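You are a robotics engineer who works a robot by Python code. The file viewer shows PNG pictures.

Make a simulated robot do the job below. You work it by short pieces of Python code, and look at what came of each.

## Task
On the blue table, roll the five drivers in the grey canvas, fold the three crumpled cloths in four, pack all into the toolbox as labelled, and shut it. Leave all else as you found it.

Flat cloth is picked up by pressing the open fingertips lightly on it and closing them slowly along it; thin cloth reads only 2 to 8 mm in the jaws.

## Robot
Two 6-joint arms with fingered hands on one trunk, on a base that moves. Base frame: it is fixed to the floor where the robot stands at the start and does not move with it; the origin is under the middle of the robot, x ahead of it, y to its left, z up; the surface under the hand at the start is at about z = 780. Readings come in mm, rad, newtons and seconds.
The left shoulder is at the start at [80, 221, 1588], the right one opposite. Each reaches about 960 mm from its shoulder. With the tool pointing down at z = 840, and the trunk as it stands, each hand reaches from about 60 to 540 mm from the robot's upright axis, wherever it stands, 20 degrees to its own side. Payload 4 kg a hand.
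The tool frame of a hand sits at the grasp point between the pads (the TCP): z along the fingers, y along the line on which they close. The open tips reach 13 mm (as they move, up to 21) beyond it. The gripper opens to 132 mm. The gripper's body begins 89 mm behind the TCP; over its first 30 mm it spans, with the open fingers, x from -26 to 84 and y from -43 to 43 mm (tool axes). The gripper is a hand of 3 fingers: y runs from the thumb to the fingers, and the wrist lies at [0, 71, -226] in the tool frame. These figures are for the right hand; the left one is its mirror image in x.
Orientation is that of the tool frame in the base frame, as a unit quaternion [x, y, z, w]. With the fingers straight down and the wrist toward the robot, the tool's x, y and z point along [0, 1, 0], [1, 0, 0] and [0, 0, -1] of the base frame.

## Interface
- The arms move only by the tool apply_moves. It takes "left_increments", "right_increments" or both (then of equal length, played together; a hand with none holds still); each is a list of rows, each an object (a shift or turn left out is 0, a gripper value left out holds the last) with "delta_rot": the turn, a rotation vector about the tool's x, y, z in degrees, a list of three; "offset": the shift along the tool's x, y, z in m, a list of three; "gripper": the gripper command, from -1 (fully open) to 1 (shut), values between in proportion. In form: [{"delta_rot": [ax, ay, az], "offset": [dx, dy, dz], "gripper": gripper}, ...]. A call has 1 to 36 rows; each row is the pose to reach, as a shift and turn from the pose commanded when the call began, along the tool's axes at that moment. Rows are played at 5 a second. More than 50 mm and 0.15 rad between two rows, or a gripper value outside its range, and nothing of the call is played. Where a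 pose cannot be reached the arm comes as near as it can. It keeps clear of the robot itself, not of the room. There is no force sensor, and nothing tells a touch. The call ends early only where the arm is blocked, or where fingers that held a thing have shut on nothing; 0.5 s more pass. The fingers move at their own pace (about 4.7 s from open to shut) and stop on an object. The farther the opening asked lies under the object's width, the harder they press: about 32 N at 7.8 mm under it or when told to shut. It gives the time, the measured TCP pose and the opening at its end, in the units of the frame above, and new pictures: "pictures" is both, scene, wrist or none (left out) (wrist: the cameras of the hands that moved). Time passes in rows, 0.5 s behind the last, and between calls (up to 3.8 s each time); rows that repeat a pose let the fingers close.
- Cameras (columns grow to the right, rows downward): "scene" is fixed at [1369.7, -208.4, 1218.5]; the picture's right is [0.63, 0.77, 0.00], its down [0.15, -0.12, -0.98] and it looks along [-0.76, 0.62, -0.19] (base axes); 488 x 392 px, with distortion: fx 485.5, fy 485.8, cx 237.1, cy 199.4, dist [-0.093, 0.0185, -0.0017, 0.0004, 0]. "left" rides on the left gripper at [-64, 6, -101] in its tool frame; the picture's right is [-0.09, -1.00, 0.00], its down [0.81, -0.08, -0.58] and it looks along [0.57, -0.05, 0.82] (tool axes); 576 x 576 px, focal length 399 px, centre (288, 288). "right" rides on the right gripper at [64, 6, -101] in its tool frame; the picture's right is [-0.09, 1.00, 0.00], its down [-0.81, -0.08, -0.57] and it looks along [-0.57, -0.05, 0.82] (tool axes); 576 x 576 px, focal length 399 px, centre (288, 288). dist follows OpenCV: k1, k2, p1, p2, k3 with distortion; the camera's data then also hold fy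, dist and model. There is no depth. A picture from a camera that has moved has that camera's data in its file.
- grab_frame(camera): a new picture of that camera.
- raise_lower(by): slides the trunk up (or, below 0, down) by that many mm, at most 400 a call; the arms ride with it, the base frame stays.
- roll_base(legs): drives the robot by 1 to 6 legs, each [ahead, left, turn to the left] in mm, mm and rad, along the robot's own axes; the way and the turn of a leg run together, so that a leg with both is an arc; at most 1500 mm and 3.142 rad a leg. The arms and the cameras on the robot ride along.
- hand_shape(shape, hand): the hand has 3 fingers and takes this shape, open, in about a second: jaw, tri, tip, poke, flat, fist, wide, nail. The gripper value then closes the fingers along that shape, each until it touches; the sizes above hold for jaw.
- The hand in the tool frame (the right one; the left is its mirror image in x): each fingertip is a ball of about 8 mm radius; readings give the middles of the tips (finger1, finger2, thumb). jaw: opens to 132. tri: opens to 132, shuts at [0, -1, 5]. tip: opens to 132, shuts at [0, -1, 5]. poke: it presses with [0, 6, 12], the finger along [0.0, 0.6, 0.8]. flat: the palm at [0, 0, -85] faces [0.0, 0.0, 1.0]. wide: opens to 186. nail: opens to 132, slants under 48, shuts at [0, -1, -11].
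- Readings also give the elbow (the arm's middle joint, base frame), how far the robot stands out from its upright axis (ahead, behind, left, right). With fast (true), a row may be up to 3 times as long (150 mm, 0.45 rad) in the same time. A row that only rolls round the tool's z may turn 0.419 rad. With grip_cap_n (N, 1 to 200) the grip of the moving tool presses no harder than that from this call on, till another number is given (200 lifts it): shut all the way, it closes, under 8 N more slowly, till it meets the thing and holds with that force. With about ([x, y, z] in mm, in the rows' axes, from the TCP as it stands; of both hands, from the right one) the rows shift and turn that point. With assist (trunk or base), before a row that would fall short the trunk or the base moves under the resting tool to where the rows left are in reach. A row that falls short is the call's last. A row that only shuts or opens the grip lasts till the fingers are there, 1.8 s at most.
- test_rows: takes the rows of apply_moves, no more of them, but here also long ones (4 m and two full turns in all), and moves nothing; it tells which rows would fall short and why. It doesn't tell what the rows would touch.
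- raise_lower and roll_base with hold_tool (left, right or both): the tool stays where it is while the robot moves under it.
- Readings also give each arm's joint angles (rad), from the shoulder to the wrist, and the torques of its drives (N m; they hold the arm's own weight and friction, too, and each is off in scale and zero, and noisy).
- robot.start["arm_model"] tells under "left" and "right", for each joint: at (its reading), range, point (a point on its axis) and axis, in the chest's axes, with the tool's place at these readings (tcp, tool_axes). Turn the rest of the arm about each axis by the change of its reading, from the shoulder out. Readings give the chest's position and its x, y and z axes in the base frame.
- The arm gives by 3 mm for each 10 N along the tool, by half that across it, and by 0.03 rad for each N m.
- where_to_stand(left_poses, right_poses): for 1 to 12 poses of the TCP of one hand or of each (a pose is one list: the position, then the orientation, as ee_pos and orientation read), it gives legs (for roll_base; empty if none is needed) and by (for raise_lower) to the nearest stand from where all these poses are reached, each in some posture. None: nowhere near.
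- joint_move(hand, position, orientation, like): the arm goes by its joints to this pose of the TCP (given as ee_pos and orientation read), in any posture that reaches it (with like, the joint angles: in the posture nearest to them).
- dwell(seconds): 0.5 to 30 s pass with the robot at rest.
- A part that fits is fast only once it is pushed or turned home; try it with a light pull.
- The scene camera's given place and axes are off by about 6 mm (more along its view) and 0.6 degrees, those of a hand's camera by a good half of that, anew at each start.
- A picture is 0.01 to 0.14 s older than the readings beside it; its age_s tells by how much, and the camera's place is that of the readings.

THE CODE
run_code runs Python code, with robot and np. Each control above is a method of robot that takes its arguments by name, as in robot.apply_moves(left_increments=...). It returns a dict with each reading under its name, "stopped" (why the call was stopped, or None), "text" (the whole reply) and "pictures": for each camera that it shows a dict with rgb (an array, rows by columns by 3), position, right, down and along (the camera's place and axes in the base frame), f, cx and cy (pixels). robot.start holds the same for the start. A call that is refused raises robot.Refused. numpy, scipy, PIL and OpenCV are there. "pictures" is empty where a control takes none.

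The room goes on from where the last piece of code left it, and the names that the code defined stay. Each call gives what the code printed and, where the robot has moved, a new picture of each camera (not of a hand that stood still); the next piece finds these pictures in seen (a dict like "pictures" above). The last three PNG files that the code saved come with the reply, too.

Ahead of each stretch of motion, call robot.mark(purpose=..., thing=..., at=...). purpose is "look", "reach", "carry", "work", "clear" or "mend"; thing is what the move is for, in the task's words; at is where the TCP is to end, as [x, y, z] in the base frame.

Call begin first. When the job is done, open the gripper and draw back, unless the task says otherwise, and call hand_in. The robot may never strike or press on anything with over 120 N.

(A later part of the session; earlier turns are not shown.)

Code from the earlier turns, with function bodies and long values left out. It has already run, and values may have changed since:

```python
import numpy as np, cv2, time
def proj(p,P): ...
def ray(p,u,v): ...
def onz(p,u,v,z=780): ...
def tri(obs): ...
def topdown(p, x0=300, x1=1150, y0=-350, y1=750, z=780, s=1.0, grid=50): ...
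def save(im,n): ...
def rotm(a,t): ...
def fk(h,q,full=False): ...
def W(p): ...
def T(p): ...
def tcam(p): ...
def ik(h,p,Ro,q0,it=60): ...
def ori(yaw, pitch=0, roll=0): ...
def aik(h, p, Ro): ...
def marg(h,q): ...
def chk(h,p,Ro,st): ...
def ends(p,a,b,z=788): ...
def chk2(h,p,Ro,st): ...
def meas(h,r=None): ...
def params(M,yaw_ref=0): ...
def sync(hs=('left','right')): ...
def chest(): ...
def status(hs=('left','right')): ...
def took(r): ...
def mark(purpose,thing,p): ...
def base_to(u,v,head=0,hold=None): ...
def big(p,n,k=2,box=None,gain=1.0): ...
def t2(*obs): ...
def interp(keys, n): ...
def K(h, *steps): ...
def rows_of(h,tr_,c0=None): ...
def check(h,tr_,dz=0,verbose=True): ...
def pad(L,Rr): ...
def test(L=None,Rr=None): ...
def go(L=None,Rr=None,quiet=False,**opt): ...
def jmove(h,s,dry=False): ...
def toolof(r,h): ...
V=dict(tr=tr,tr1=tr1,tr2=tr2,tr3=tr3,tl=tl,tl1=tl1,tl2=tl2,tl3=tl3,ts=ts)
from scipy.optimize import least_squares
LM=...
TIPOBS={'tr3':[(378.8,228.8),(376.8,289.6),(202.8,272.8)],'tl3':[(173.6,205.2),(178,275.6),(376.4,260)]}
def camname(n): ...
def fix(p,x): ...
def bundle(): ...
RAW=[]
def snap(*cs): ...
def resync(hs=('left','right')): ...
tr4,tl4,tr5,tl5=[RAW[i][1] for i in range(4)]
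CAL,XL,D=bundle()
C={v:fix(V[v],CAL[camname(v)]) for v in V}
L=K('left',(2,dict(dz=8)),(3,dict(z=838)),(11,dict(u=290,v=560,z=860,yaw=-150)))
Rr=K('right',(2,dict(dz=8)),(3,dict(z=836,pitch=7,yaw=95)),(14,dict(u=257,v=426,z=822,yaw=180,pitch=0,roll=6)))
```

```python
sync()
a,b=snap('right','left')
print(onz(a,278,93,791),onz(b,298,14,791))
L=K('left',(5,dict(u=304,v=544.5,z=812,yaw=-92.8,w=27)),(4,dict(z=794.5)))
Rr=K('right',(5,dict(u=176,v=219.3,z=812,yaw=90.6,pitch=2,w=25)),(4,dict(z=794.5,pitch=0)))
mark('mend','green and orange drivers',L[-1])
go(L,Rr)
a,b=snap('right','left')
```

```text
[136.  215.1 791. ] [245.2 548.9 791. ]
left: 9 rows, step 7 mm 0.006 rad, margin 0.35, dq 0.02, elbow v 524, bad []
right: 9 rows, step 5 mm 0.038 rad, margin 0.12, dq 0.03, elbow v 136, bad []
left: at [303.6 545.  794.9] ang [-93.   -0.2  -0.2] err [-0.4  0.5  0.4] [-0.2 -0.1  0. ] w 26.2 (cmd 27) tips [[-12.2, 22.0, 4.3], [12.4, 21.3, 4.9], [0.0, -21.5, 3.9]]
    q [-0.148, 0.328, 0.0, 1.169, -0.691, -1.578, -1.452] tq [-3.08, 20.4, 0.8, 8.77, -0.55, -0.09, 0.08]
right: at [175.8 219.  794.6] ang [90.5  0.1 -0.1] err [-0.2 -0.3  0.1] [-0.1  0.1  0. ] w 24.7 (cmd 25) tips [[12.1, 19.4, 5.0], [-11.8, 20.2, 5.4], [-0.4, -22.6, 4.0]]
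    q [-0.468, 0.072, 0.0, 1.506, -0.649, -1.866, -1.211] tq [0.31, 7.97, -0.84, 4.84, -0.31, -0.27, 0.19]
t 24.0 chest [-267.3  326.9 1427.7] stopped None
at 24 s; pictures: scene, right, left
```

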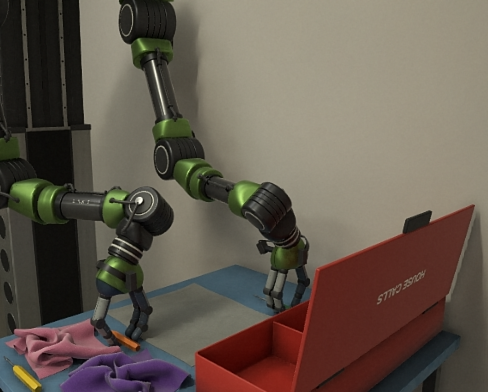

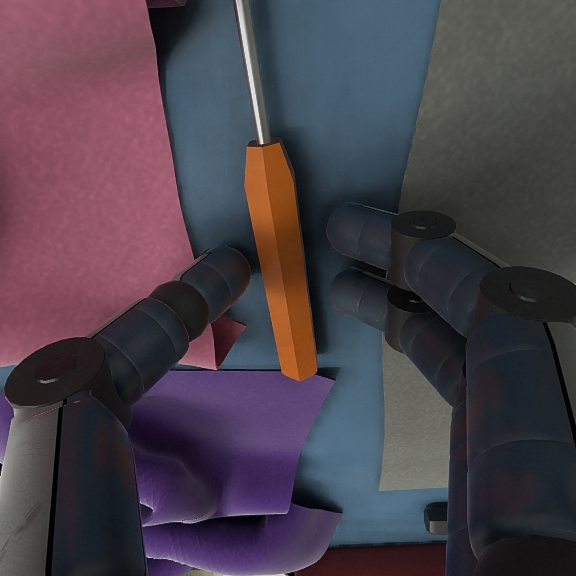

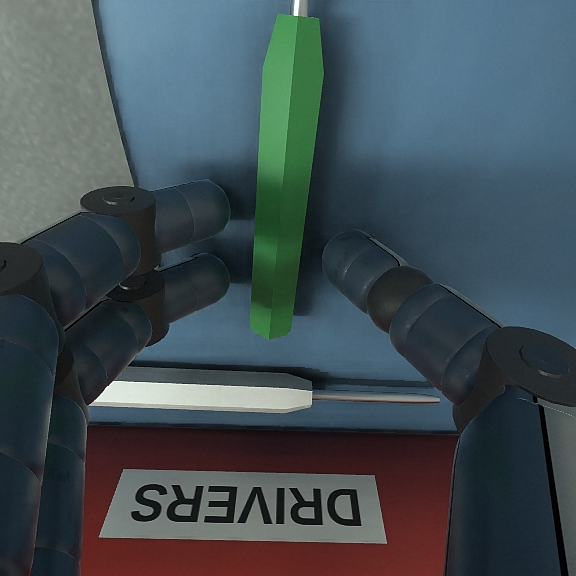

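```python
go(K('left',(2,dict(z=791.5))),K('right',(2,dict(z=791.5,v=218))))
```

```text
left: 2 rows, step 2 mm 0.000 rad, margin 0.45, dq 0.01, elbow v 523, bad []
right: 2 rows, step 2 mm 0.000 rad, margin 0.15, dq 0.00, elbow v 136, bad []
left: at [303.5 544.6 794.5] ang [-93.   -0.1  -0.1] err [-0.5  0.1  3. ] [-0.2  0.   0.1] w 26.7 (cmd 27) tips [[-12.2, 22.0, 4.3], [12.4, 21.3, 4.9], [0.0, -21.5, 3.9]]
    q [-0.15, 0.33, 0.0, 1.162, -0.693, -1.574, -1.447] tq [-3.39, 19.23, 0.41, 6.83, -0.03, 0.1, 0.15]
right: at [175.9 218.7 794.4] ang [90.5  0.2 -0.1] err [-0.1  0.7  2.9] [-0.1  0.2  0. ] w 24.8 (cmd 25) tips [[12.1, 19.4, 5.0], [-11.8, 20.2, 5.4], [0.2, -20.9, 4.3]]
    q [-0.466, 0.073, 0.0, 1.503, -0.649, -1.861, -1.21] tq [0.79, 6.3, -1.19, 4.52, -0.07, -0.08, -0.04]
t 24.5 chest [-268.9  326.9 1428. ] stopped None
at 25 s; pictures: scene
```

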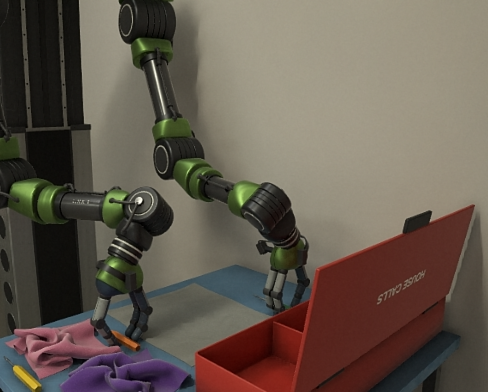

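```python
ZC=794.6;ZT=781.7
go(K('left',(1,dict(z=794.3,w=14)),(1,dict(w=0)),(2,{})),K('right',(1,dict(z=794.3,w=14,v=217)),(1,dict(w=0)),(2,{})),grip_cap_n=12)
```

```text
left: 4 rows, step 3 mm 0.000 rad, margin 0.44, dq 0.00, elbow v 523, bad []
right: 4 rows, step 3 mm 0.000 rad, margin 0.15, dq 0.00, elbow v 136, bad []
left: at [303.8 544.8 794.7] ang [-93.   -0.4  -0.2] err [-0.2  0.3  0.4] [-0.2 -0.2  0. ] w 12.2 (cmd 0) tips [[-11.8, 12.6, 4.6], [11.9, 12.9, 5.3], [-0.6, -14.9, 3.4]]
    q [-0.148, 0.328, 0.0, 1.168, -0.691, -1.576, -1.452] tq [-2.2, 21.34, 0.06, 9.04, -0.55, -0.17, 0.04]
right: at [175.7 217.  794.8] ang [90.5  0.1 -0.1] err [-0.3  0.   0.5] [-0.1  0.1  0. ] w 12.9 (cmd 0) tips [[12.7, 12.2, 5.1], [-12.5, 13.4, 4.4], [-1.0, -14.4, 2.8]]
    q [-0.464, 0.068, 0.0, 1.511, -0.649, -1.862, -1.215] tq [0.32, 6.86, 0.03, 5.97, -0.26, -0.27, -0.07]
t 26.0 chest [-267.4  326.8 1427.7] stopped None
at 26 s; pictures: scene, right, left
```

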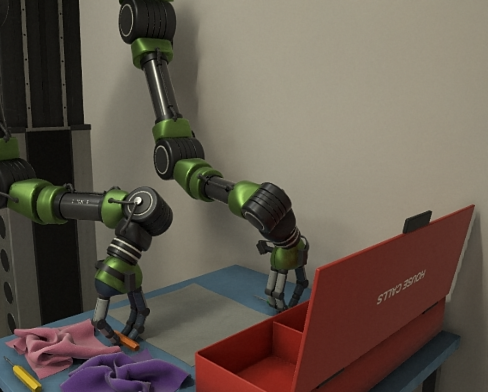

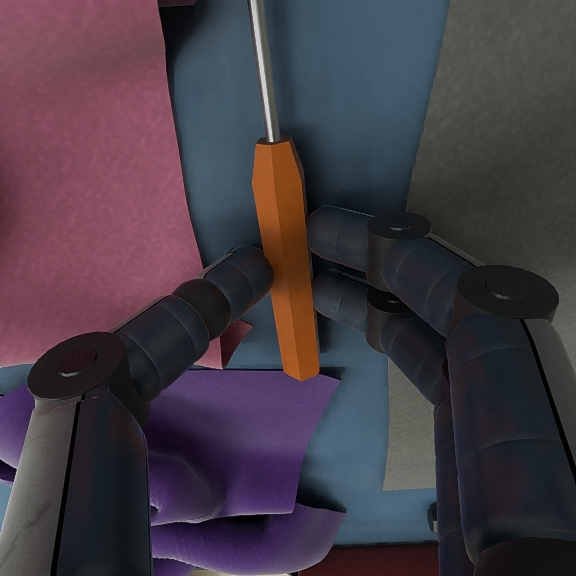

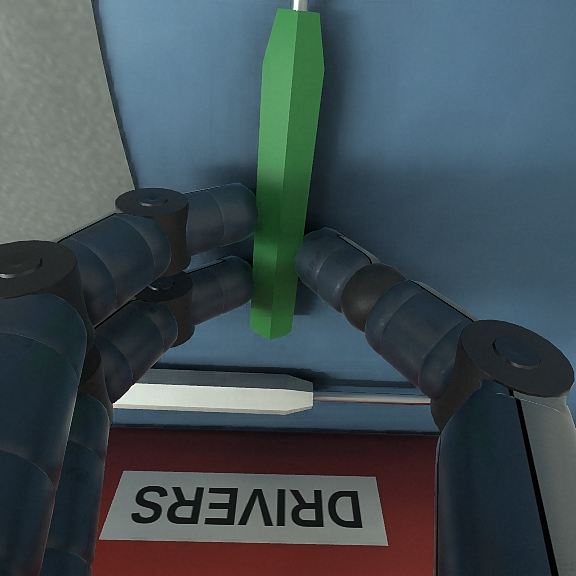

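```python
L=K('left',(2,dict(dz=6)),(3,dict(z=822)),(11,dict(u=290,v=560,z=835,yaw=-150)))
Rr=K('right',(2,dict(dz=6)),(3,dict(z=820,yaw=95,pitch=1)),(14,dict(u=257,v=426,z=812,yaw=180,pitch=0,roll=0)))
mark('carry','orange driver',[258,427.5,797])
go(L,Rr)
a,b,c=snap('right','left','scene')
```

```text
left: 19 rows, step 9 mm 0.129 rad, margin 0.37, dq 0.13, elbow v 543, bad []
right: 19 rows, step 23 mm 0.141 rad, margin 0.13, dq 0.09, elbow v 206, bad []
left: at [290.3 560.7 834.5] ang [-150.    -0.1   -0.1] err [ 0.3  0.7 -0.5] [-0.   0.1  0.1] w 12.2 (cmd 0) tips [[-11.8, 12.6, 4.6], [11.9, 12.9, 5.3], [-0.6, -14.9, 3.4]]
    q [-0.056, 0.098, 0.0, 1.593, -0.401, -1.11, -2.491] tq [-2.59, 16.25, 0.68, 10.19, -0.3, 0.36, 0.08]
right: at [257.6 426.9 812.1] ang [180.    0.3   0.2] err [0.6 0.9 0.1] [0.  0.3 0.2] w 12.9 (cmd 0) tips [[12.7, 12.2, 5.1], [-12.5, 13.4, 4.4], [-1.0, -14.4, 2.8]]
    q [-0.705, 0.311, 0.0, 1.244, -0.508, -1.038, -2.286] tq [1.09, 10.8, -0.39, 6.53, -0.06, 0.13, 0.02]
t 30.4 chest [-267.5  327.7 1427.7] stopped None
at 30 s; pictures: scene, right, left
```

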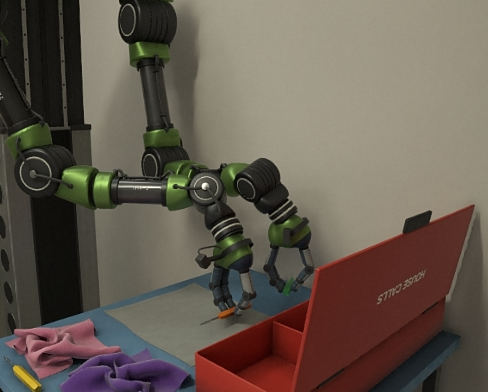

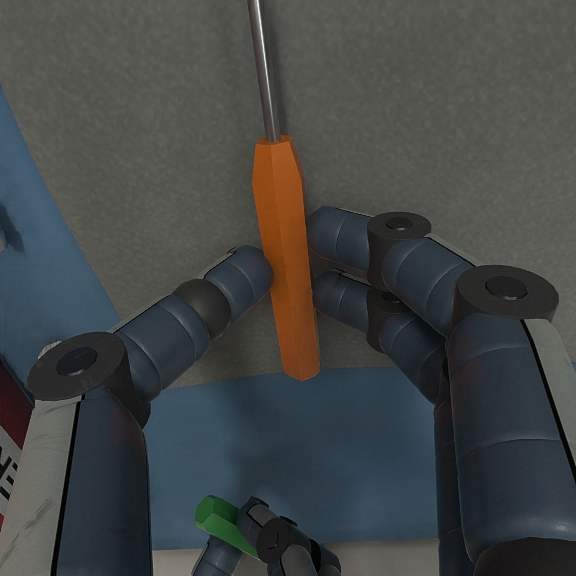

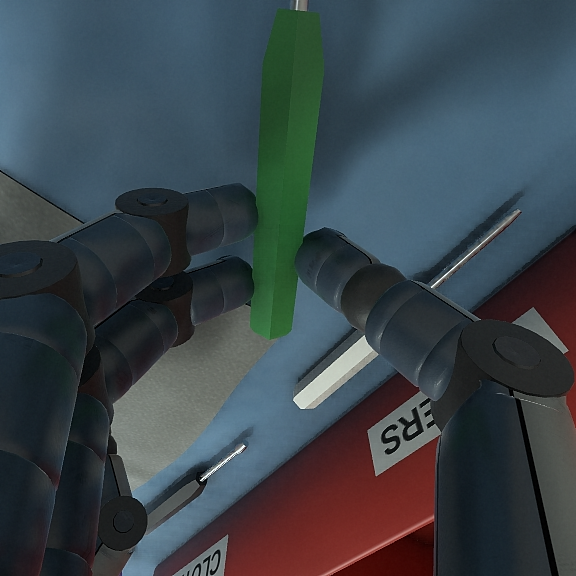

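```python
ZP={n:ZT+7.6 for n in('ytip','otip','btip','bneck','wtip','wneck','gneck','oneck')};ZP['tabFR']=ZT
def bundle():
    names=list(LM);X0=np.array([tri([(V[v],a/2,b/2) for v,(a,b) in LM[n].items()])[0] for n in names])
    def f(x,det=False):
        cal=dict(right=x[:6],left=x[6:12],scene=x[12:18]);X=x[18:].reshape(-1,3);C={v:fix(V[v],cal[camname(v)]) for v in V};res=[];D={}
        for n,P in zip(names,X):
            for v,o in LM[n].items():
                e=proj(C[v],P)-np.array(o)/2;d=np.linalg.norm(P-C[v]['position']);res+=list(e/np.hypot(0.7,0.7*400/d));D[n,v]=e
            if n in ZP: res.append((P[2]-ZP[n])/1.0)
        for v,o in TIPOBS.items():
            t,M=V[v]['tool'];e=proj(C[v],t+V[v]['tips']@M.T)-o;res+=list(e.ravel()/4);D['tips',v]=e
        for k,s in((0,1),(6,1),(12,1.8)): res+=list(x[k:k+3]/(3.5*s))+list(x[k+3:k+6]/(0.35*s))
        return (cal,dict(zip(names,X)),D) if det else np.array(res)
    s=least_squares(f,np.r_[np.zeros(18),X0.ravel()],loss='soft_l1');return f(s.x,True)
CAL,XL,D=bundle()
for c in CAL: print(c,np.round(CAL[c],2).tolist())
print({n:XL[n].round(1).tolist() for n in XL})
print(max(np.abs(e).max() for e in D.values()),[D['tips',v].round(1).tolist() for v in TIPOBS])
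C={v:fix(V[v],CAL[camname(v)]) for v in V}
go(None,K('right',(4,dict(u=257,v=426.5,z=ZC+2,yaw=180.3))))
```

```text
right [-1.46, -1.65, -4.12, 0.07, 0.11, 0.22]
left [2.88, 3.88, 4.95, 0.29, 0.07, -0.02]
scene [-0.27, 4.97, 0.41, 0.35, -0.46, -0.1]
{'purpleA': [231.8, 232.9, 786.7], 'purpleB': [226.4, 65.8, 781.6], 'purpleC': [385.8, 63.3, 781.3], 'purpleD': [353.4, 235.2, 781.1], 'pinkA': [44.6, 222.1, 785.7], 'pinkB': [191.7, 51.1, 786.0], 'pinkC': [204.5, 199.9, 782.3], 'canvFR': [329.4, 255.6, 781.8], 'canvFL': [331.3, 508.4, 784.7], 'canvNR': [28.8, 264.8, 785.2], 'cl1': [397.7, 243.9, 802.4], 'cl2': [398.1, 243.2, 826.6], 'cl4': [397.0, 343.2, 827.8], 'dr1': [396.0, 487.1, 803.8], 'dr2': [396.9, 486.8, 828.0], 'dr3': [394.3, 587.0, 805.2], 'dr4': [396.3, 587.0, 828.5], 'ytip': [92.2, 29.4, 789.3], 'otip': [87.1, 217.6, 789.5], 'btip': [361.3, 420.4, 789.6], 'bneck': [357.4, 370.7, 790.0], 'wtip': [365.7, 609.6, 789.5], 'wneck': [366.0, 561.0, 789.9], 'gneck': [245.1, 547.1, 789.7], 'oneck': [135.8, 217.8, 789.9], 'lidL': [617.1, 696.5, 1040.0], 'lidR': [618.4, 203.9, 1039.0], 'divB': [577.8, 383.6, 845.2], 'tabFR': [616.5, 9.5, 781.4], 'wtab': [-16.5, -422.5, 721.9], 'gbutt': [331.9, 543.1, 796.6], 'obutt': [223.1, 219.1, 794.3]}
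5.138775251474101 [[[3.9, -1.9], [0.4, 2.9], [-2.5, 4.2]], [[-4.2, -1.2], [-2.2, 3.2], [3.6, 5.1]], [[-0.4, -4.7], [0.3, 1.0], [0.7, 2.6]], [[-2.5, 3.8], [-0.5, 2.3], [2.7, 1.6]]]
right: 4 rows, step 5 mm 0.002 rad, margin 0.71, dq 0.02, elbow v 208, bad []
right: at [257.  426.8 797. ] ang [180.5   0.2  -0. ] err [-0.   0.3  0.4] [ 0.2  0.2 -0. ] w 13.4 (cmd 0) tips [[12.7, 12.2, 5.1], [-11.7, 13.2, 3.7], [-1.0, -14.4, 2.8]]
    q [-0.705, 0.316, 0.0, 1.19, -0.517, -0.997, -2.272] tq [0.01, 12.5, -0.45, 6.93, -0.2, 0.21, -0.07]
t 31.6 chest [-267.4  327.6 1427.7] stopped None
at 32 s; pictures: scene, right
```

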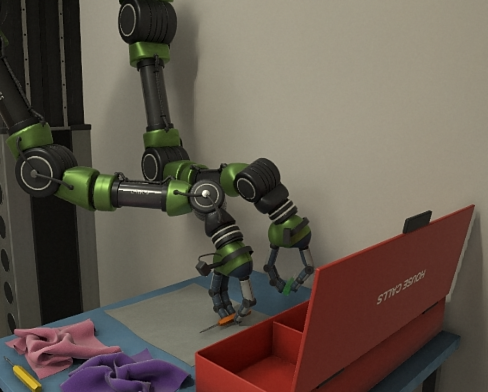

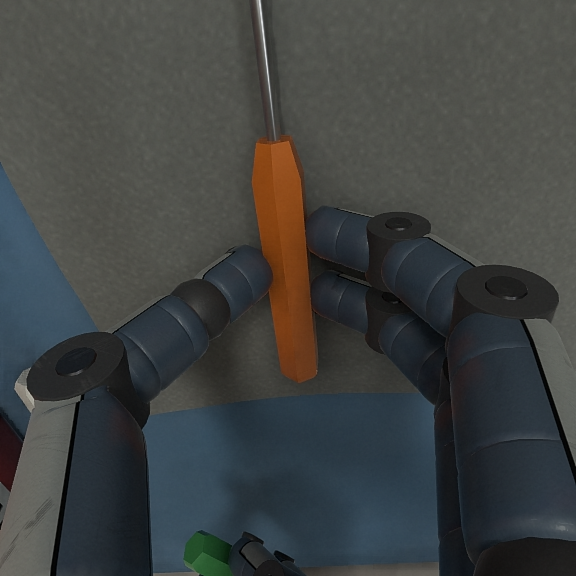

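```python
mark('clear','orange driver',[257,426,830])
go(None,K('right',(2,dict(w=25,z=797.6)),(1,{})),quiet=True)
Rr=K('right',(3,dict(z=835)),(8,dict(u=228,v=230,z=872,yaw=136)),(8,dict(u=200,v=33,z=835,yaw=90.8,w=26)))
L=K('left',(6,{}),(13,dict(u=246.3,v=321,z=818,yaw=-180)))
test(L,Rr)
mark('carry','green driver',[246.3,321,797])
go(L,Rr)
a,b,c=snap('right','left','scene')
save(np.hstack([topdown(b,170,370,240,520,z=ZT+10,s=3,grid=10),topdown(a,100,300,-60,140,z=ZT+7.6,s=3,grid=10)]),'b.png')
```

```text
left: 19 rows, step 27 mm 0.057 rad, margin 0.51, dq 0.06, elbow v 543, bad []
right: 19 rows, step 33 mm 0.128 rad, margin 0.35, dq 0.07, elbow v 206, bad []
every row is in reach
left fingertips at the last pose, as now bent (base frame): [[635.0, 264.0, 813.0], [637.0, 240.0, 813.0], [663.0, 255.0, 815.0]]
right fingertips at the last pose, as now bent (base frame): [[620.0, -20.0, 830.0], [644.0, -17.0, 830.0], [637.0, -59.0, 831.0]]
left: 19 rows, step 27 mm 0.057 rad, margin 0.51, dq 0.06, elbow v 543, bad []
right: 19 rows, step 33 mm 0.128 rad, margin 0.35, dq 0.07, elbow v 206, bad []
left: at [246.6 320.6 817.8] ang [-180.    -0.3   -0.4] err [ 0.3 -0.4 -0.2] [ 0.  -0.1 -0.2] w 12.2 (cmd 0) tips [[-11.8, 12.6, 4.6], [11.9, 12.9, 5.3], [-0.3, -14.4, 4.3]]
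    q [-0.553, 0.129, 0.0, 1.506, -0.394, -1.049, -2.491] tq [-3.07, 17.81, 0.51, 9.85, -0.39, 0.26, 0.03]
right: at [199.9  32.5 834.8] ang [90.7  0.1  0.1] err [-0.1 -0.5 -0.2] [-0.1  0.1  0.1] w 27.0 (cmd 26) tips [[12.6, 20.0, 5.0], [-11.8, 20.3, 4.9], [0.3, -21.1, 4.1]]
    q [0.009, 0.012, 0.0, 1.693, -0.7, -1.658, -1.67] tq [0.57, 6.99, -0.08, 5.87, -0.17, -0.16, -0.07]
t 37.1 chest [-267.9  325.9 1427.7] stopped None
at 37 s; pictures: scene, right, left, b.png
```

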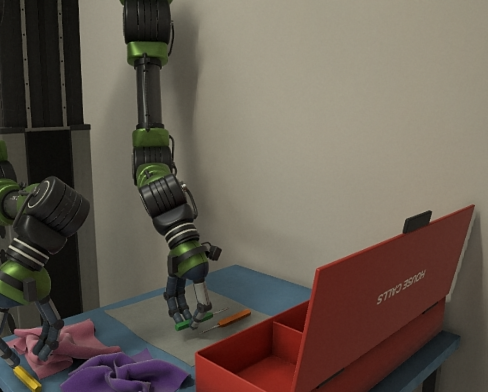

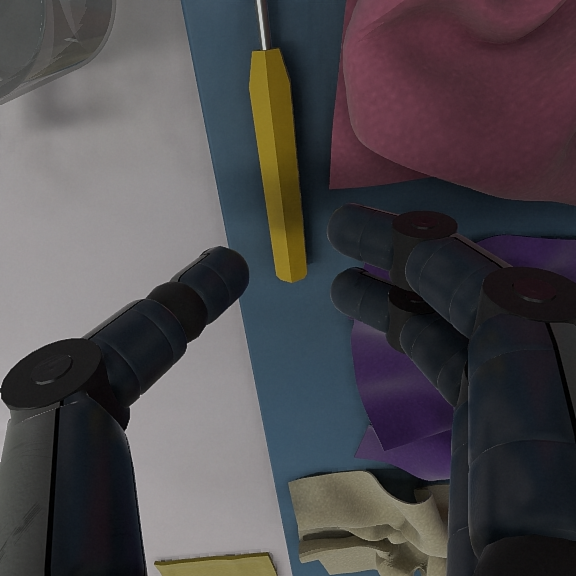

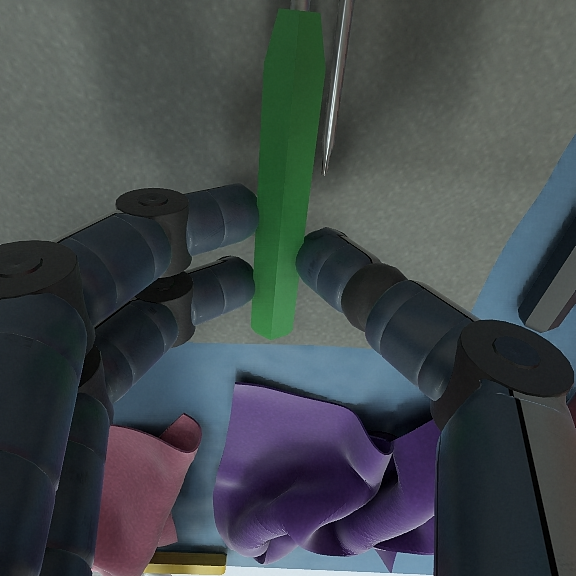

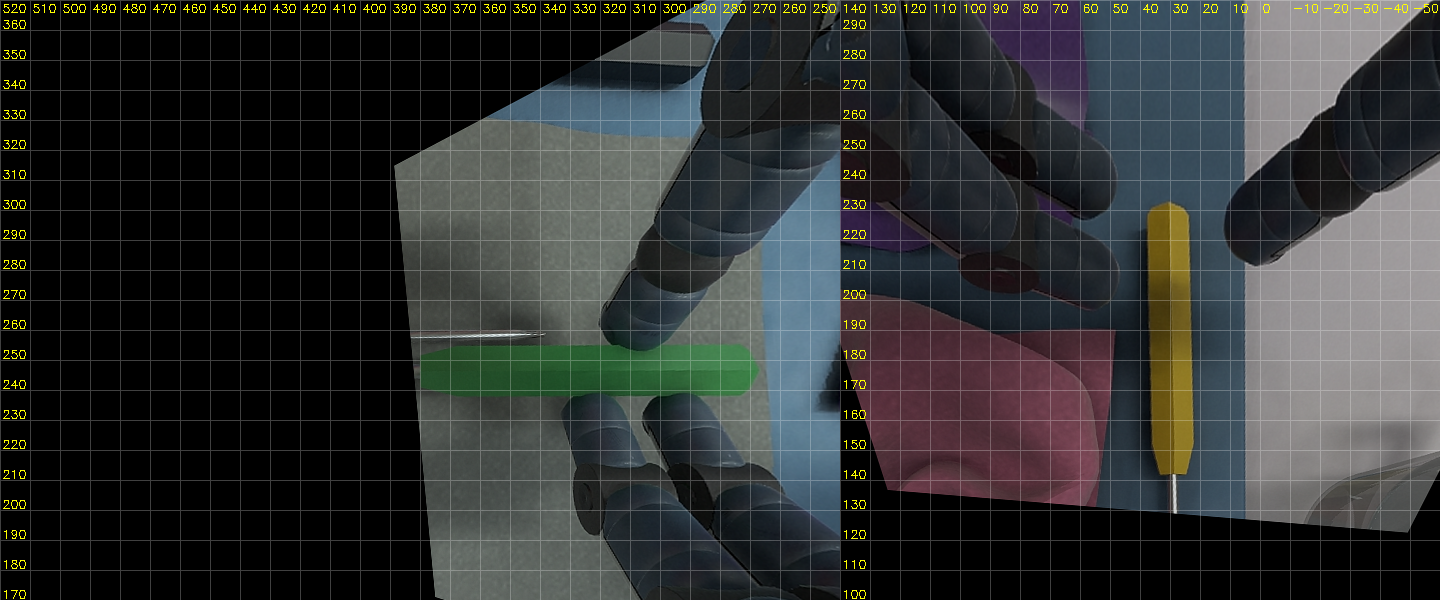

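```python
resync()
L=K('left',(5,dict(u=247,v=321,z=ZC+2.6,yaw=-180.2)),(2,dict(w=25,z=ZC+3.4)),(2,{}))
Rr=K('right',(3,dict(u=206,v=28,z=808,w=24)),(3,dict(z=ZC-0.3)),(1,dict(w=14,v=29.5)),(1,dict(w=0)),(1,{}))
mark('reach','yellow driver',[206,29.5,ZC])
go(L,Rr)
a,b,c=snap('right','left','scene')
```

```text
left: 9 rows, step 6 mm 0.001 rad, margin 0.51, dq 0.02, elbow v 499, bad []
right: 9 rows, step 11 mm 0.000 rad, margin 0.37, dq 0.04, elbow v 104, bad []
left: at [246.2 320.8 798. ] ang [-180.    -0.2   -0.3] err [-0.8 -0.2  0. ] [ 0.2 -0.  -0.1] w 25.2 (cmd 25) tips [[-12.0, 20.7, 4.7], [12.4, 19.9, 4.5], [0.4, -20.8, 3.7]]
    q [-0.553, 0.133, 0.0, 1.443, -0.408, -0.995, -2.464] tq [-2.92, 16.86, 0.25, 10.2, -0.34, 0.42, 0.05]
right: at [206.1  29.6 794.6] ang [90.8  0.1  0.2] err [0.1 0.1 0.3] [0.  0.1 0.2] w 15.5 (cmd 0) tips [[11.8, 13.9, 3.9], [-12.1, 13.8, 4.7], [0.1, -13.0, 2.2]]
    q [0.016, 0.033, 0.0, 1.552, -0.695, -1.562, -1.599] tq [0.13, 7.13, -0.64, 5.26, -0.27, -0.05, 0.09]
t 39.4 chest [-268.1  325.9 1427.7] stopped None
at 39 s; pictures: scene, right, left
```

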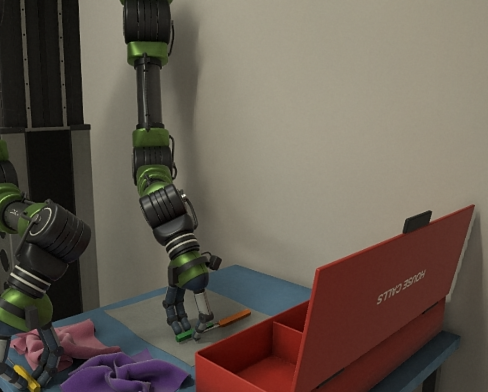

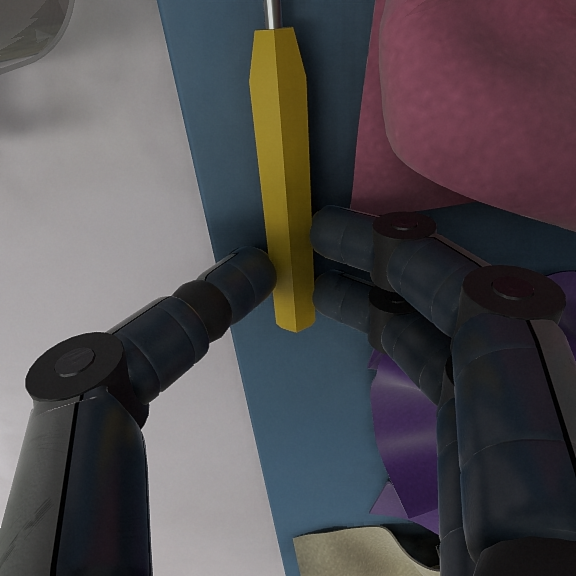

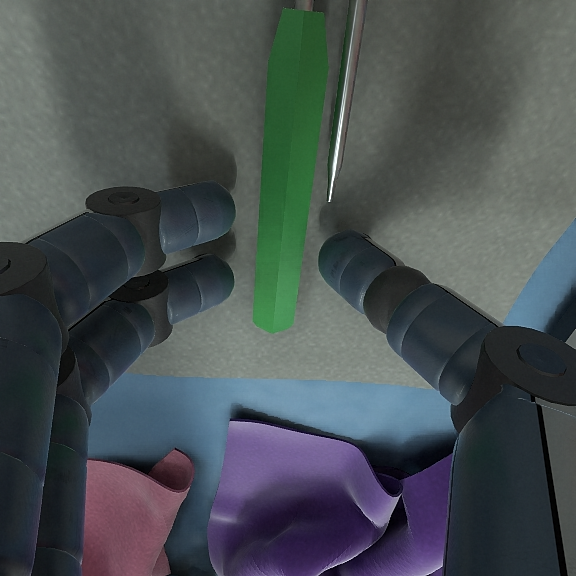

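```python
def onplane(p,u,v,P,n):
    d=ray(p,u,v);return p['position']+d*((P-p['position'])@n)/(d@n)
sc=fix(RAW[4][1],CAL['scene']);t,M=tr5['tool']
for n,(x,y) in dict(knuckle_out=(108,450),knuckle_c=(150,447),base_out=(132,320),dip_out=(178,520),tip=(236,540),palm_out=(110,215)).items():
    print(n,(onplane(sc,70+x/5,230+y/5,t,M[:,0])-t)@M)
print('told tips in scene',(proj(sc,t+tr5['tips']@M.T)-[70,230])*5)
t,M=b['tool']
for x in(-9,-12):
    print('left thumb PIP',(onplane(b,543,360,t+M[:,0]*x,M[:,0])-t)@M,'f1 DIP',(onplane(b,121,200,t+M[:,0]*(x-12),M[:,0])-t)@M,'f1 PIP',(onplane(b,-8,265,t+M[:,0]*(x-12),M[:,0])-t)@M)
t,M=a['tool']
for x in(9,12):
    print('right thumb PIP',(onplane(a,75,362,t+M[:,0]*x,M[:,0])-t)@M,'edge',(onplane(a,25,380,t+M[:,0]*x,M[:,0])-t)@M,'f1 DIP',(onplane(a,402,225,t+M[:,0]*(x+12),M[:,0])-t)@M,'f1 PIP',(onplane(a,512,289,t+M[:,0]*(x+12),M[:,0])-t)@M)
print('white',ends(C['tl2'],(390,385),(595,395),ZT+7.6),ends(C['tl2'],(595,395),(707,399),ZT+7.6))
print('box foot',[onz(C['tl4'],x/2,y/2,ZT).round(1) for x,y in((200,835),(900,852))],[onz(C['tl3'],x,y,ZT).round(1) for x,y in((150,339),(410,346))])
```

```text
knuckle_out [  0.  -57.3 -43.6]
knuckle_c [  0.  -40.9 -39.8]
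base_out [  0.  -42.  -87.4]
dip_out [  0.  -33.4  -9.7]
tip [  0.  -11.    5.5]
palm_out [  -0.   -45.7 -126.8]
told tips in scene [[268.4 515.2]
 [305.7 527.4]
 [229.2 537.6]]
left thumb PIP [ -9.  -51.3 -42.6] f1 DIP [-21.   36.8 -13.1] f1 PIP [-21.   47.3 -42.6]
left thumb PIP [-12.  -48.  -45.9] f1 DIP [-24.   34.1 -19.7] f1 PIP [-24.   43.9 -46.9]
right thumb PIP [  9.  -47.3 -40.6] edge [  9.  -56.3 -45. ] f1 DIP [ 21.   29.7 -12.5] f1 PIP [ 21.   43.2 -42.2]
right thumb PIP [ 12.  -44.6 -43.8] edge [ 12.  -53.2 -48. ] f1 DIP [ 24.   28.2 -18.3] f1 PIP [ 24.   40.8 -46.1]
white (array([365. , 470.8, 789.3]), array([366. , 560.8, 789.3]), 90.1, 89.3) (array([366. , 560.8, 789.3]), array([365.9, 610.5, 789.3]), 49.7, 90.1)
box foot [array([400.7, 464.6, 781.7]), array([400.4, 625.7, 781.7])] [array([399.2, 469.5, 781.7]), array([398.6, 629.6, 781.7])]
at 39 s; pictures: none, as the robot has not moved
```

```python
st=chest()[0];print(st)
for yaw in(-180,-177,-174):
  for roll in(0,3,-3):
    print(yaw,roll,[chk('left',p,ori(yaw,pt,roll),st) for p,pt in(((360,532,800),24),((340,532,795),6))])
```

```text
[-268.1  325.9 1427.7]
-180 0 ['NO [-0.03, 0.06, 1.38, -0.09, -0.33, -3.04]', 'NO [-0.03, 0.17, 1.36, -0.03, -0.72, -3.09]']
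-180 3 ['OK [-0.06, 0.07, 1.38, -0.23, -0.34, -2.95]', 'NO [-0.06, 0.17, 1.35, -0.12, -0.73, -3.05]']
-180 -3 ['NO [-0.01, 0.06, 1.38, 0.04, -0.33, -3.13]', 'NO [-0.01, 0.16, 1.36, 0.05, -0.72, -3.14]']
-177 0 ['OK [-0.04, 0.06, 1.38, -0.22, -0.34, -2.87]', 'NO [-0.04, 0.17, 1.36, -0.09, -0.73, -3.0]']
-177 3 ['OK [-0.07, 0.07, 1.38, -0.35, -0.35, -2.79]', 'OK [-0.07, 0.17, 1.35, -0.17, -0.73, -2.96]']
-177 -3 ['OK [-0.02, 0.06, 1.38, -0.09, -0.33, -2.96]', 'NO [-0.01, 0.17, 1.36, -0.01, -0.72, -3.05]']
-174 0 ['OK [-0.05, 0.07, 1.38, -0.34, -0.35, -2.72]', 'OK [-0.05, 0.17, 1.35, -0.15, -0.73, -2.91]']
-174 3 ['OK [-0.08, 0.07, 1.37, -0.46, -0.37, -2.64]', 'OK [-0.07, 0.17, 1.35, -0.23, -0.74, -2.87]']
-174 -3 ['OK [-0.03, 0.06, 1.38, -0.21, -0.35, -2.8]', 'OK [-0.02, 0.17, 1.36, -0.07, -0.73, -2.96]']
at 39 s; pictures: none, as the robot has not moved
```

```python
def tipsof(h,s):
    M=ori(*s[3:6]);w=s[6];sg=1 if h=='right' else -1
    loc=np.array([[12*sg,w/2+7.7,4.9],[-12*sg,w/2+7.7,4.9],[0,-w/2-8.5,3.9]]);return s[:3]+loc@M.T
def zc(h,yaw,pitch,roll,w,surf=None):
    # TCP height at which the lowest tip touches the surface
    t=tipsof(h,np.array([0,0,0,yaw,pitch,roll,w],float));return (ZT if surf is None else surf)+8-t[:,2].min()
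print(zc('left',-175,24,0,14),zc('left',-180,0,0,25))
resync()
L=K('left',(3,dict(z=832)),(10,dict(u=348,v=532,z=826,yaw=-175,pitch=24,w=14)))
Rr=K('right',(2,dict(dz=6)),(4,dict(z=862)),(7,dict(u=215,v=190,z=868,yaw=130)))
test(L,Rr)
mark('reach','white driver',[357.8,532,801])
go(L,Rr)
a,b,c=snap('right','left','scene')
save(topdown(b,280,420,440,640,z=ZT+7.6,s=4,grid=10),'b.png')
```

```text
800.558042597279 794.6
left: 13 rows, step 33 mm 0.061 rad, margin 0.17, dq 0.10, elbow v 544, bad []
right: 13 rows, step 33 mm 0.138 rad, margin 0.30, dq 0.08, elbow v 121, bad []
every row is in reach
left fingertips at the last pose, as now bent (base frame): [[709.0, 483.0, 813.0], [714.0, 459.0, 814.0], [748.0, 479.0, 831.0]]
right fingertips at the last pose, as now bent (base frame): [[614.0, 121.0, 864.0], [630.0, 138.0, 863.0], [642.0, 111.0, 866.0]]
left: 13 rows, step 33 mm 0.061 rad, margin 0.17, dq 0.10, elbow v 544, bad []
right: 13 rows, step 33 mm 0.138 rad, margin 0.30, dq 0.08, elbow v 121, bad []
left: at [348.2 532.8 826.5] ang [-174.9   24.     0.1] err [0.2 0.8 0.5] [ 0.1 -0.   0.3] w 12.9 (cmd 14) tips [[-12.1, 14.9, 4.7], [12.6, 14.7, 5.1], [0.4, -15.8, 4.3]]
    q [-0.058, 0.009, 0.0, 1.532, -0.255, -0.436, -2.819] tq [-2.51, 14.49, 0.14, 9.75, -0.22, 0.73, 0.12]
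right: at [214.9 190.8 868.1] ang [130.    0.1   0. ] err [-0.1  0.8  0.1] [0.  0.1 0. ] w 15.1 (cmd 0) tips [[11.8, 13.9, 3.9], [-12.1, 13.8, 4.7], [-0.5, -12.7, 3.2]]
    q [-0.368, 0.01, 0.0, 1.791, -0.654, -1.541, -1.967] tq [0.98, 7.0, -0.7, 6.05, -0.16, 0.11, 0.02]
t 42.7 chest [-268.1  326.7 1427.7] stopped None
at 43 s; pictures: scene, right, left, b.png
```

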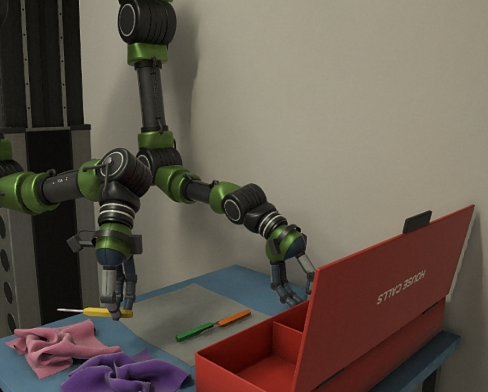

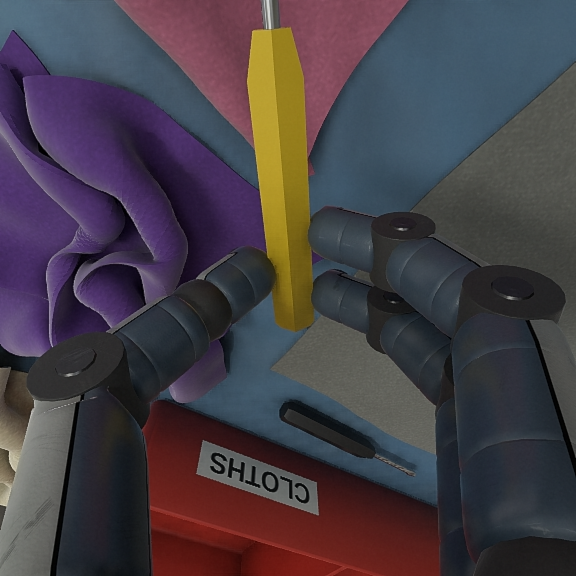

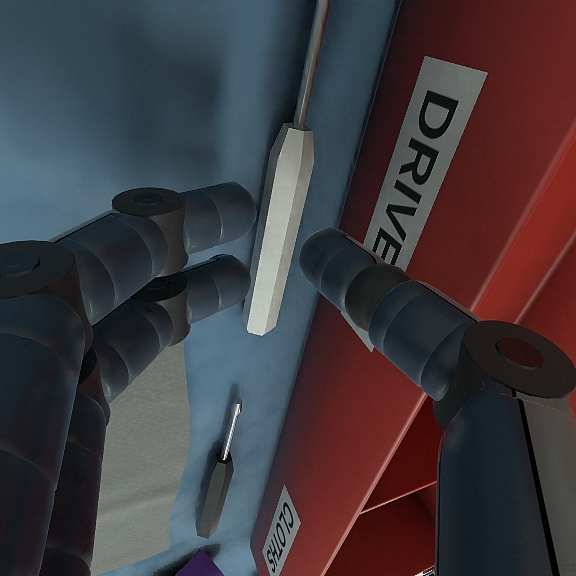

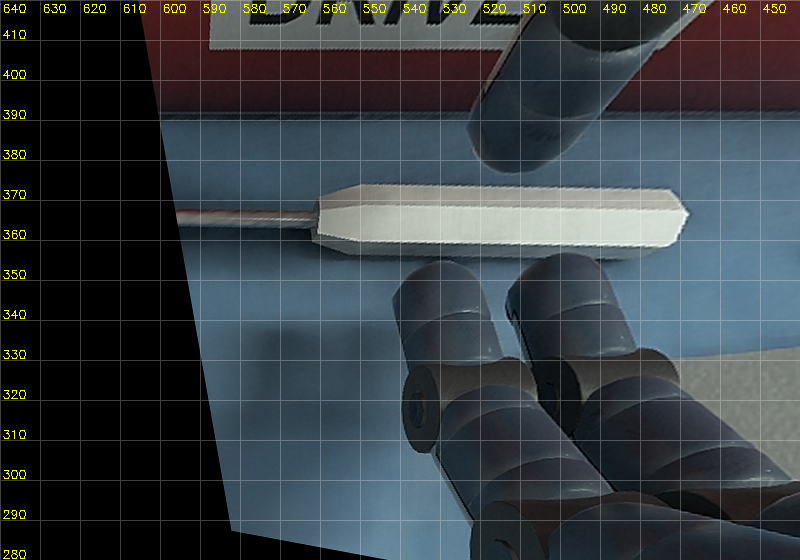

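```python
resync(['left'])
z=lambda p,w: zc('left',-175,p,0,w)+0.3
L=K('left',(3,dict(u=357,v=532,z=809)),(2,dict(u=357.4,z=z(24,14))),(4,dict(u=348.4,pitch=15,w=17,z=z(15,17))),(4,dict(u=337.5,pitch=4,w=20,z=z(4,20))))
go(L,None)
b=snap('left')
save(topdown(b,280,420,440,640,z=ZT+7.6,s=4,grid=10),'b.png')
```

```text
left: 13 rows, step 8 mm 0.059 rad, margin 0.05, dq 0.07, elbow v 544, bad []
left: at [341.  531.  802.7] ang [-175.1    5.    -0.1] err [ 3.5 -1.   6.5] [-0.1  1.   0.2] w 20.2 (cmd 20) tips [[-12.1, 17.7, 5.0], [12.0, 18.8, 6.0], [0.1, -19.9, 3.9]]
    q [-0.052, 0.166, 0.0, 1.391, -0.129, -0.778, -2.946] tq [-2.85, 7.44, 0.13, 2.35, 0.2, -1.58, -0.04]
t 45.7 chest [-268.5  326.3 1427.8] stopped None
at 46 s; pictures: scene, left, b.png
```

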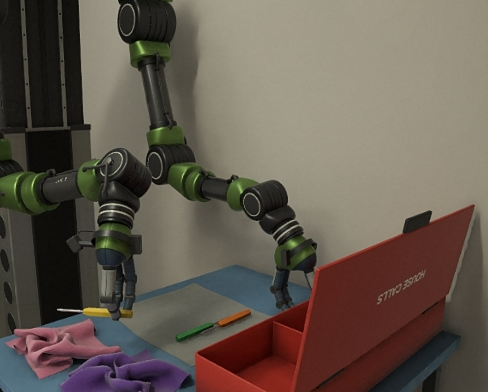

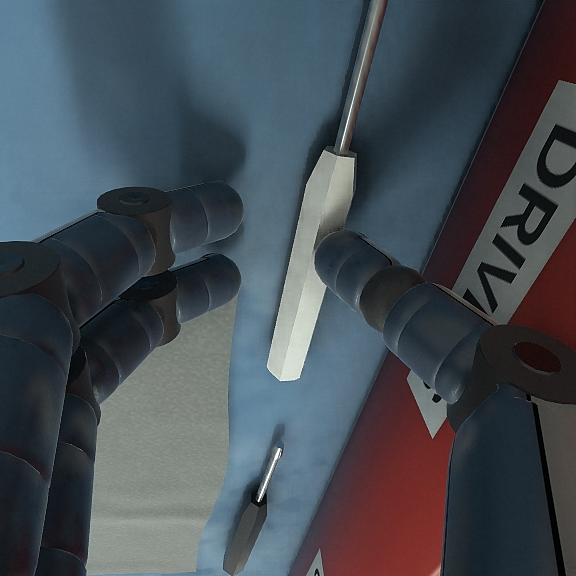

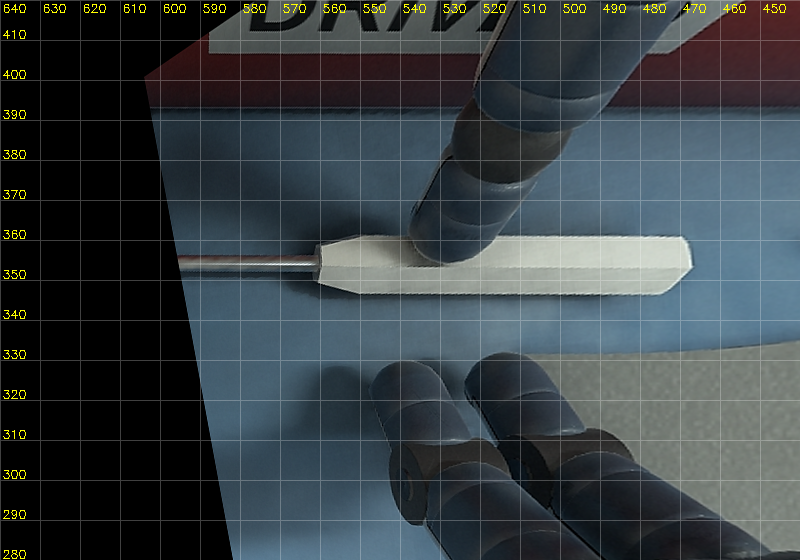

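```python
mark('mend','white driver',[313,532,803])
L=K('left',(2,dict(u=335,z=801.5,pitch=5)),(2,dict(u=326,z=803.3)),(3,dict(u=313,z=802.5)),(2,dict(z=811,w=24)),(3,dict(u=338,z=813,pitch=7)))
go(L,None)
b=snap('left')
save(topdown(b,280,420,440,640,z=ZT+7.3,s=4,grid=10),'b.png')
```

```text
left: 12 rows, step 11 mm 0.016 rad, margin 0.05, dq 0.03, elbow v 543, bad []
left: at [338.1 531.8 812.2] ang [-175.     6.8   -0.2] err [ 0.1 -0.2 -0.8] [-0.  -0.2 -0. ] w 22.1 (cmd 24) tips [[-12.3, 20.4, 6.2], [11.8, 19.8, 5.8], [-0.1, -20.8, 4.8]]
    q [-0.052, 0.134, 0.0, 1.454, -0.129, -0.777, -2.946] tq [-2.11, 17.46, 0.36, 10.14, -0.01, 0.63, -0.05]
t 48.4 chest [-267.4  326.7 1427.6] stopped None
at 49 s; pictures: scene, left, b.png
```

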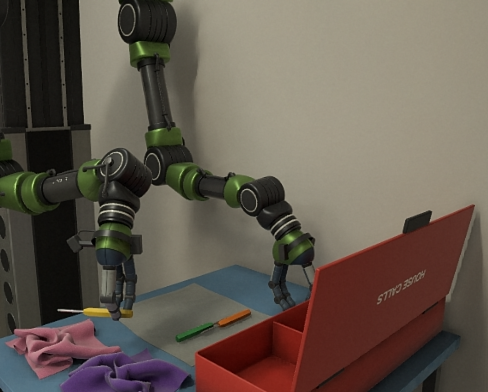

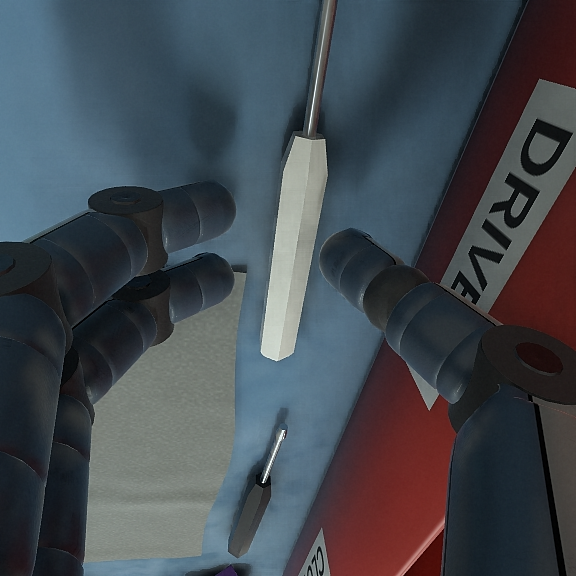

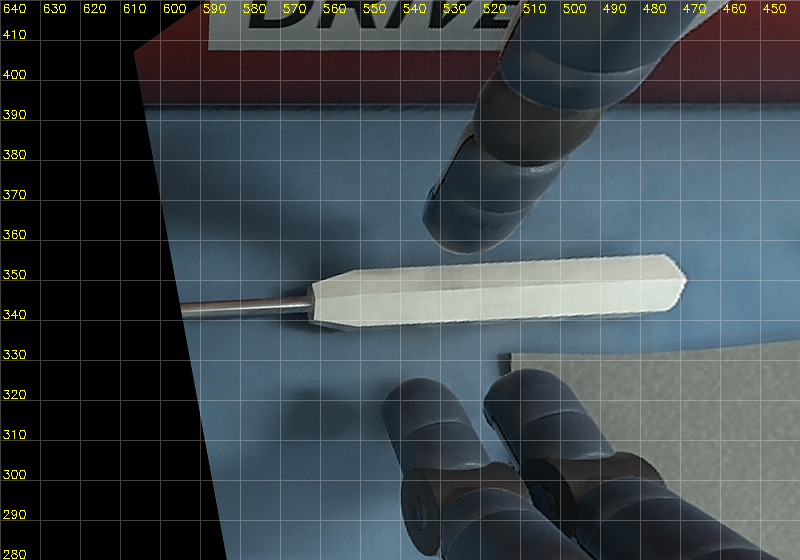

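```python
resync(['left'])
z=lambda p,w: zc('left',-175.5,p,0,w)
mark('reach','white driver',[339,532,795.5])
L=K('left',(2,dict(u=343.8,z=806,pitch=9,w=20,yaw=-175.5)),(2,dict(z=z(9,20))),(3,dict(u=338.5,pitch=3,z=z(3,20))),(1,dict(w=0,z=z(3,14)-0.2,u=339.5)),(2,{}))
go(L,None)
```

```text
left: 10 rows, step 5 mm 0.050 rad, margin 0.03, dq 0.06, elbow v 542, bad []
left: at [339.5 531.9 796. ] ang [-175.5    2.9   -0.2] err [0.  0.  0.8] [-0.  -0.1  0. ] w 9.0 (cmd 0) tips [[-11.9, 13.6, 6.6], [11.7, 13.1, 5.7], [-0.6, -13.3, 4.4]]
    q [-0.047, 0.185, 0.0, 1.36, -0.11, -0.799, -2.969] tq [-2.76, 18.18, 0.39, 9.97, -0.08, 0.52, 0.06]
t 51.8 chest [-267.7  326.8 1427.6] stopped None
at 52 s; pictures: scene, left
```

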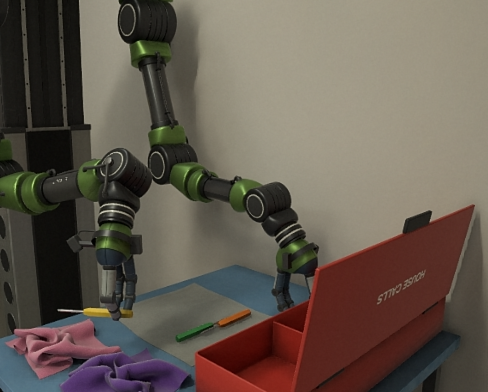

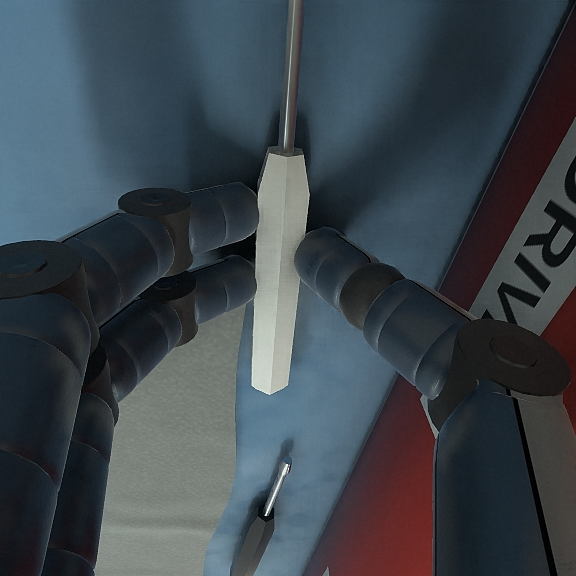

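```python
resync(['right'])
L=K('left',(2,dict(dz=5,du=-2)),(3,dict(z=820,u=328,yaw=-172)),(7,dict(u=300,v=575,z=835,yaw=-152,pitch=0)))
Rr=K('right',(3,{}),(12,dict(u=235,v=449,z=820,yaw=180,pitch=8,roll=8)))
test(L,Rr)
mark('carry','yellow driver',[236.4,450,807])
go(L,Rr)
a,b,c=snap('right','left','scene')
save(topdown(a,170,330,330,530,z=ZT+9.5,s=4,grid=10),'b.png')
```

```text
left: 15 rows, step 10 mm 0.065 rad, margin 0.03, dq 0.06, elbow v 546, bad []
right: 15 rows, step 31 mm 0.105 rad, margin 0.47, dq 0.07, elbow v 182, bad []
every row is in reach
left fingertips at the last pose, as now bent (base frame): [[657.0, 514.0, 829.0], [671.0, 494.0, 829.0], [686.0, 519.0, 831.0]]
right fingertips at the last pose, as now bent (base frame): [[612.0, 367.0, 813.0], [610.0, 390.0, 816.0], [637.0, 381.0, 819.0]]
left: 15 rows, step 10 mm 0.065 rad, margin 0.03, dq 0.06, elbow v 546, bad []
right: 15 rows, step 31 mm 0.105 rad, margin 0.47, dq 0.07, elbow v 182, bad []
left: at [299.9 575.1 835.4] ang [-152.1   -0.1   -0.2] err [-0.1  0.1  0.4] [-0.1 -0.1  0. ] w 9.9 (cmd 0) tips [[-11.8, 13.4, 5.4], [11.9, 11.9, 4.7], [-0.6, -13.3, 4.4]]
    q [-0.014, 0.12, 0.0, 1.569, -0.354, -1.08, -2.571] tq [-2.23, 17.07, 0.34, 10.27, -0.27, 0.38, 0.07]
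right: at [234.1 449.3 820. ] ang [180.1   7.9   8.2] err [-0.9  0.3  0. ] [ 0.1 -0.1  0.2] w 15.5 (cmd 0) tips [[11.8, 12.6, 3.7], [-12.2, 13.1, 4.3], [-1.0, -14.0, 2.8]]
    q [-0.77, 0.182, 0.0, 1.401, -0.592, -0.935, -2.112] tq [1.81, 9.38, -0.5, 6.45, -0.17, 0.35, -0.05]
t 55.5 chest [-267.7  327.4 1427.7] stopped None
at 56 s; pictures: scene, right, left, b.png
```

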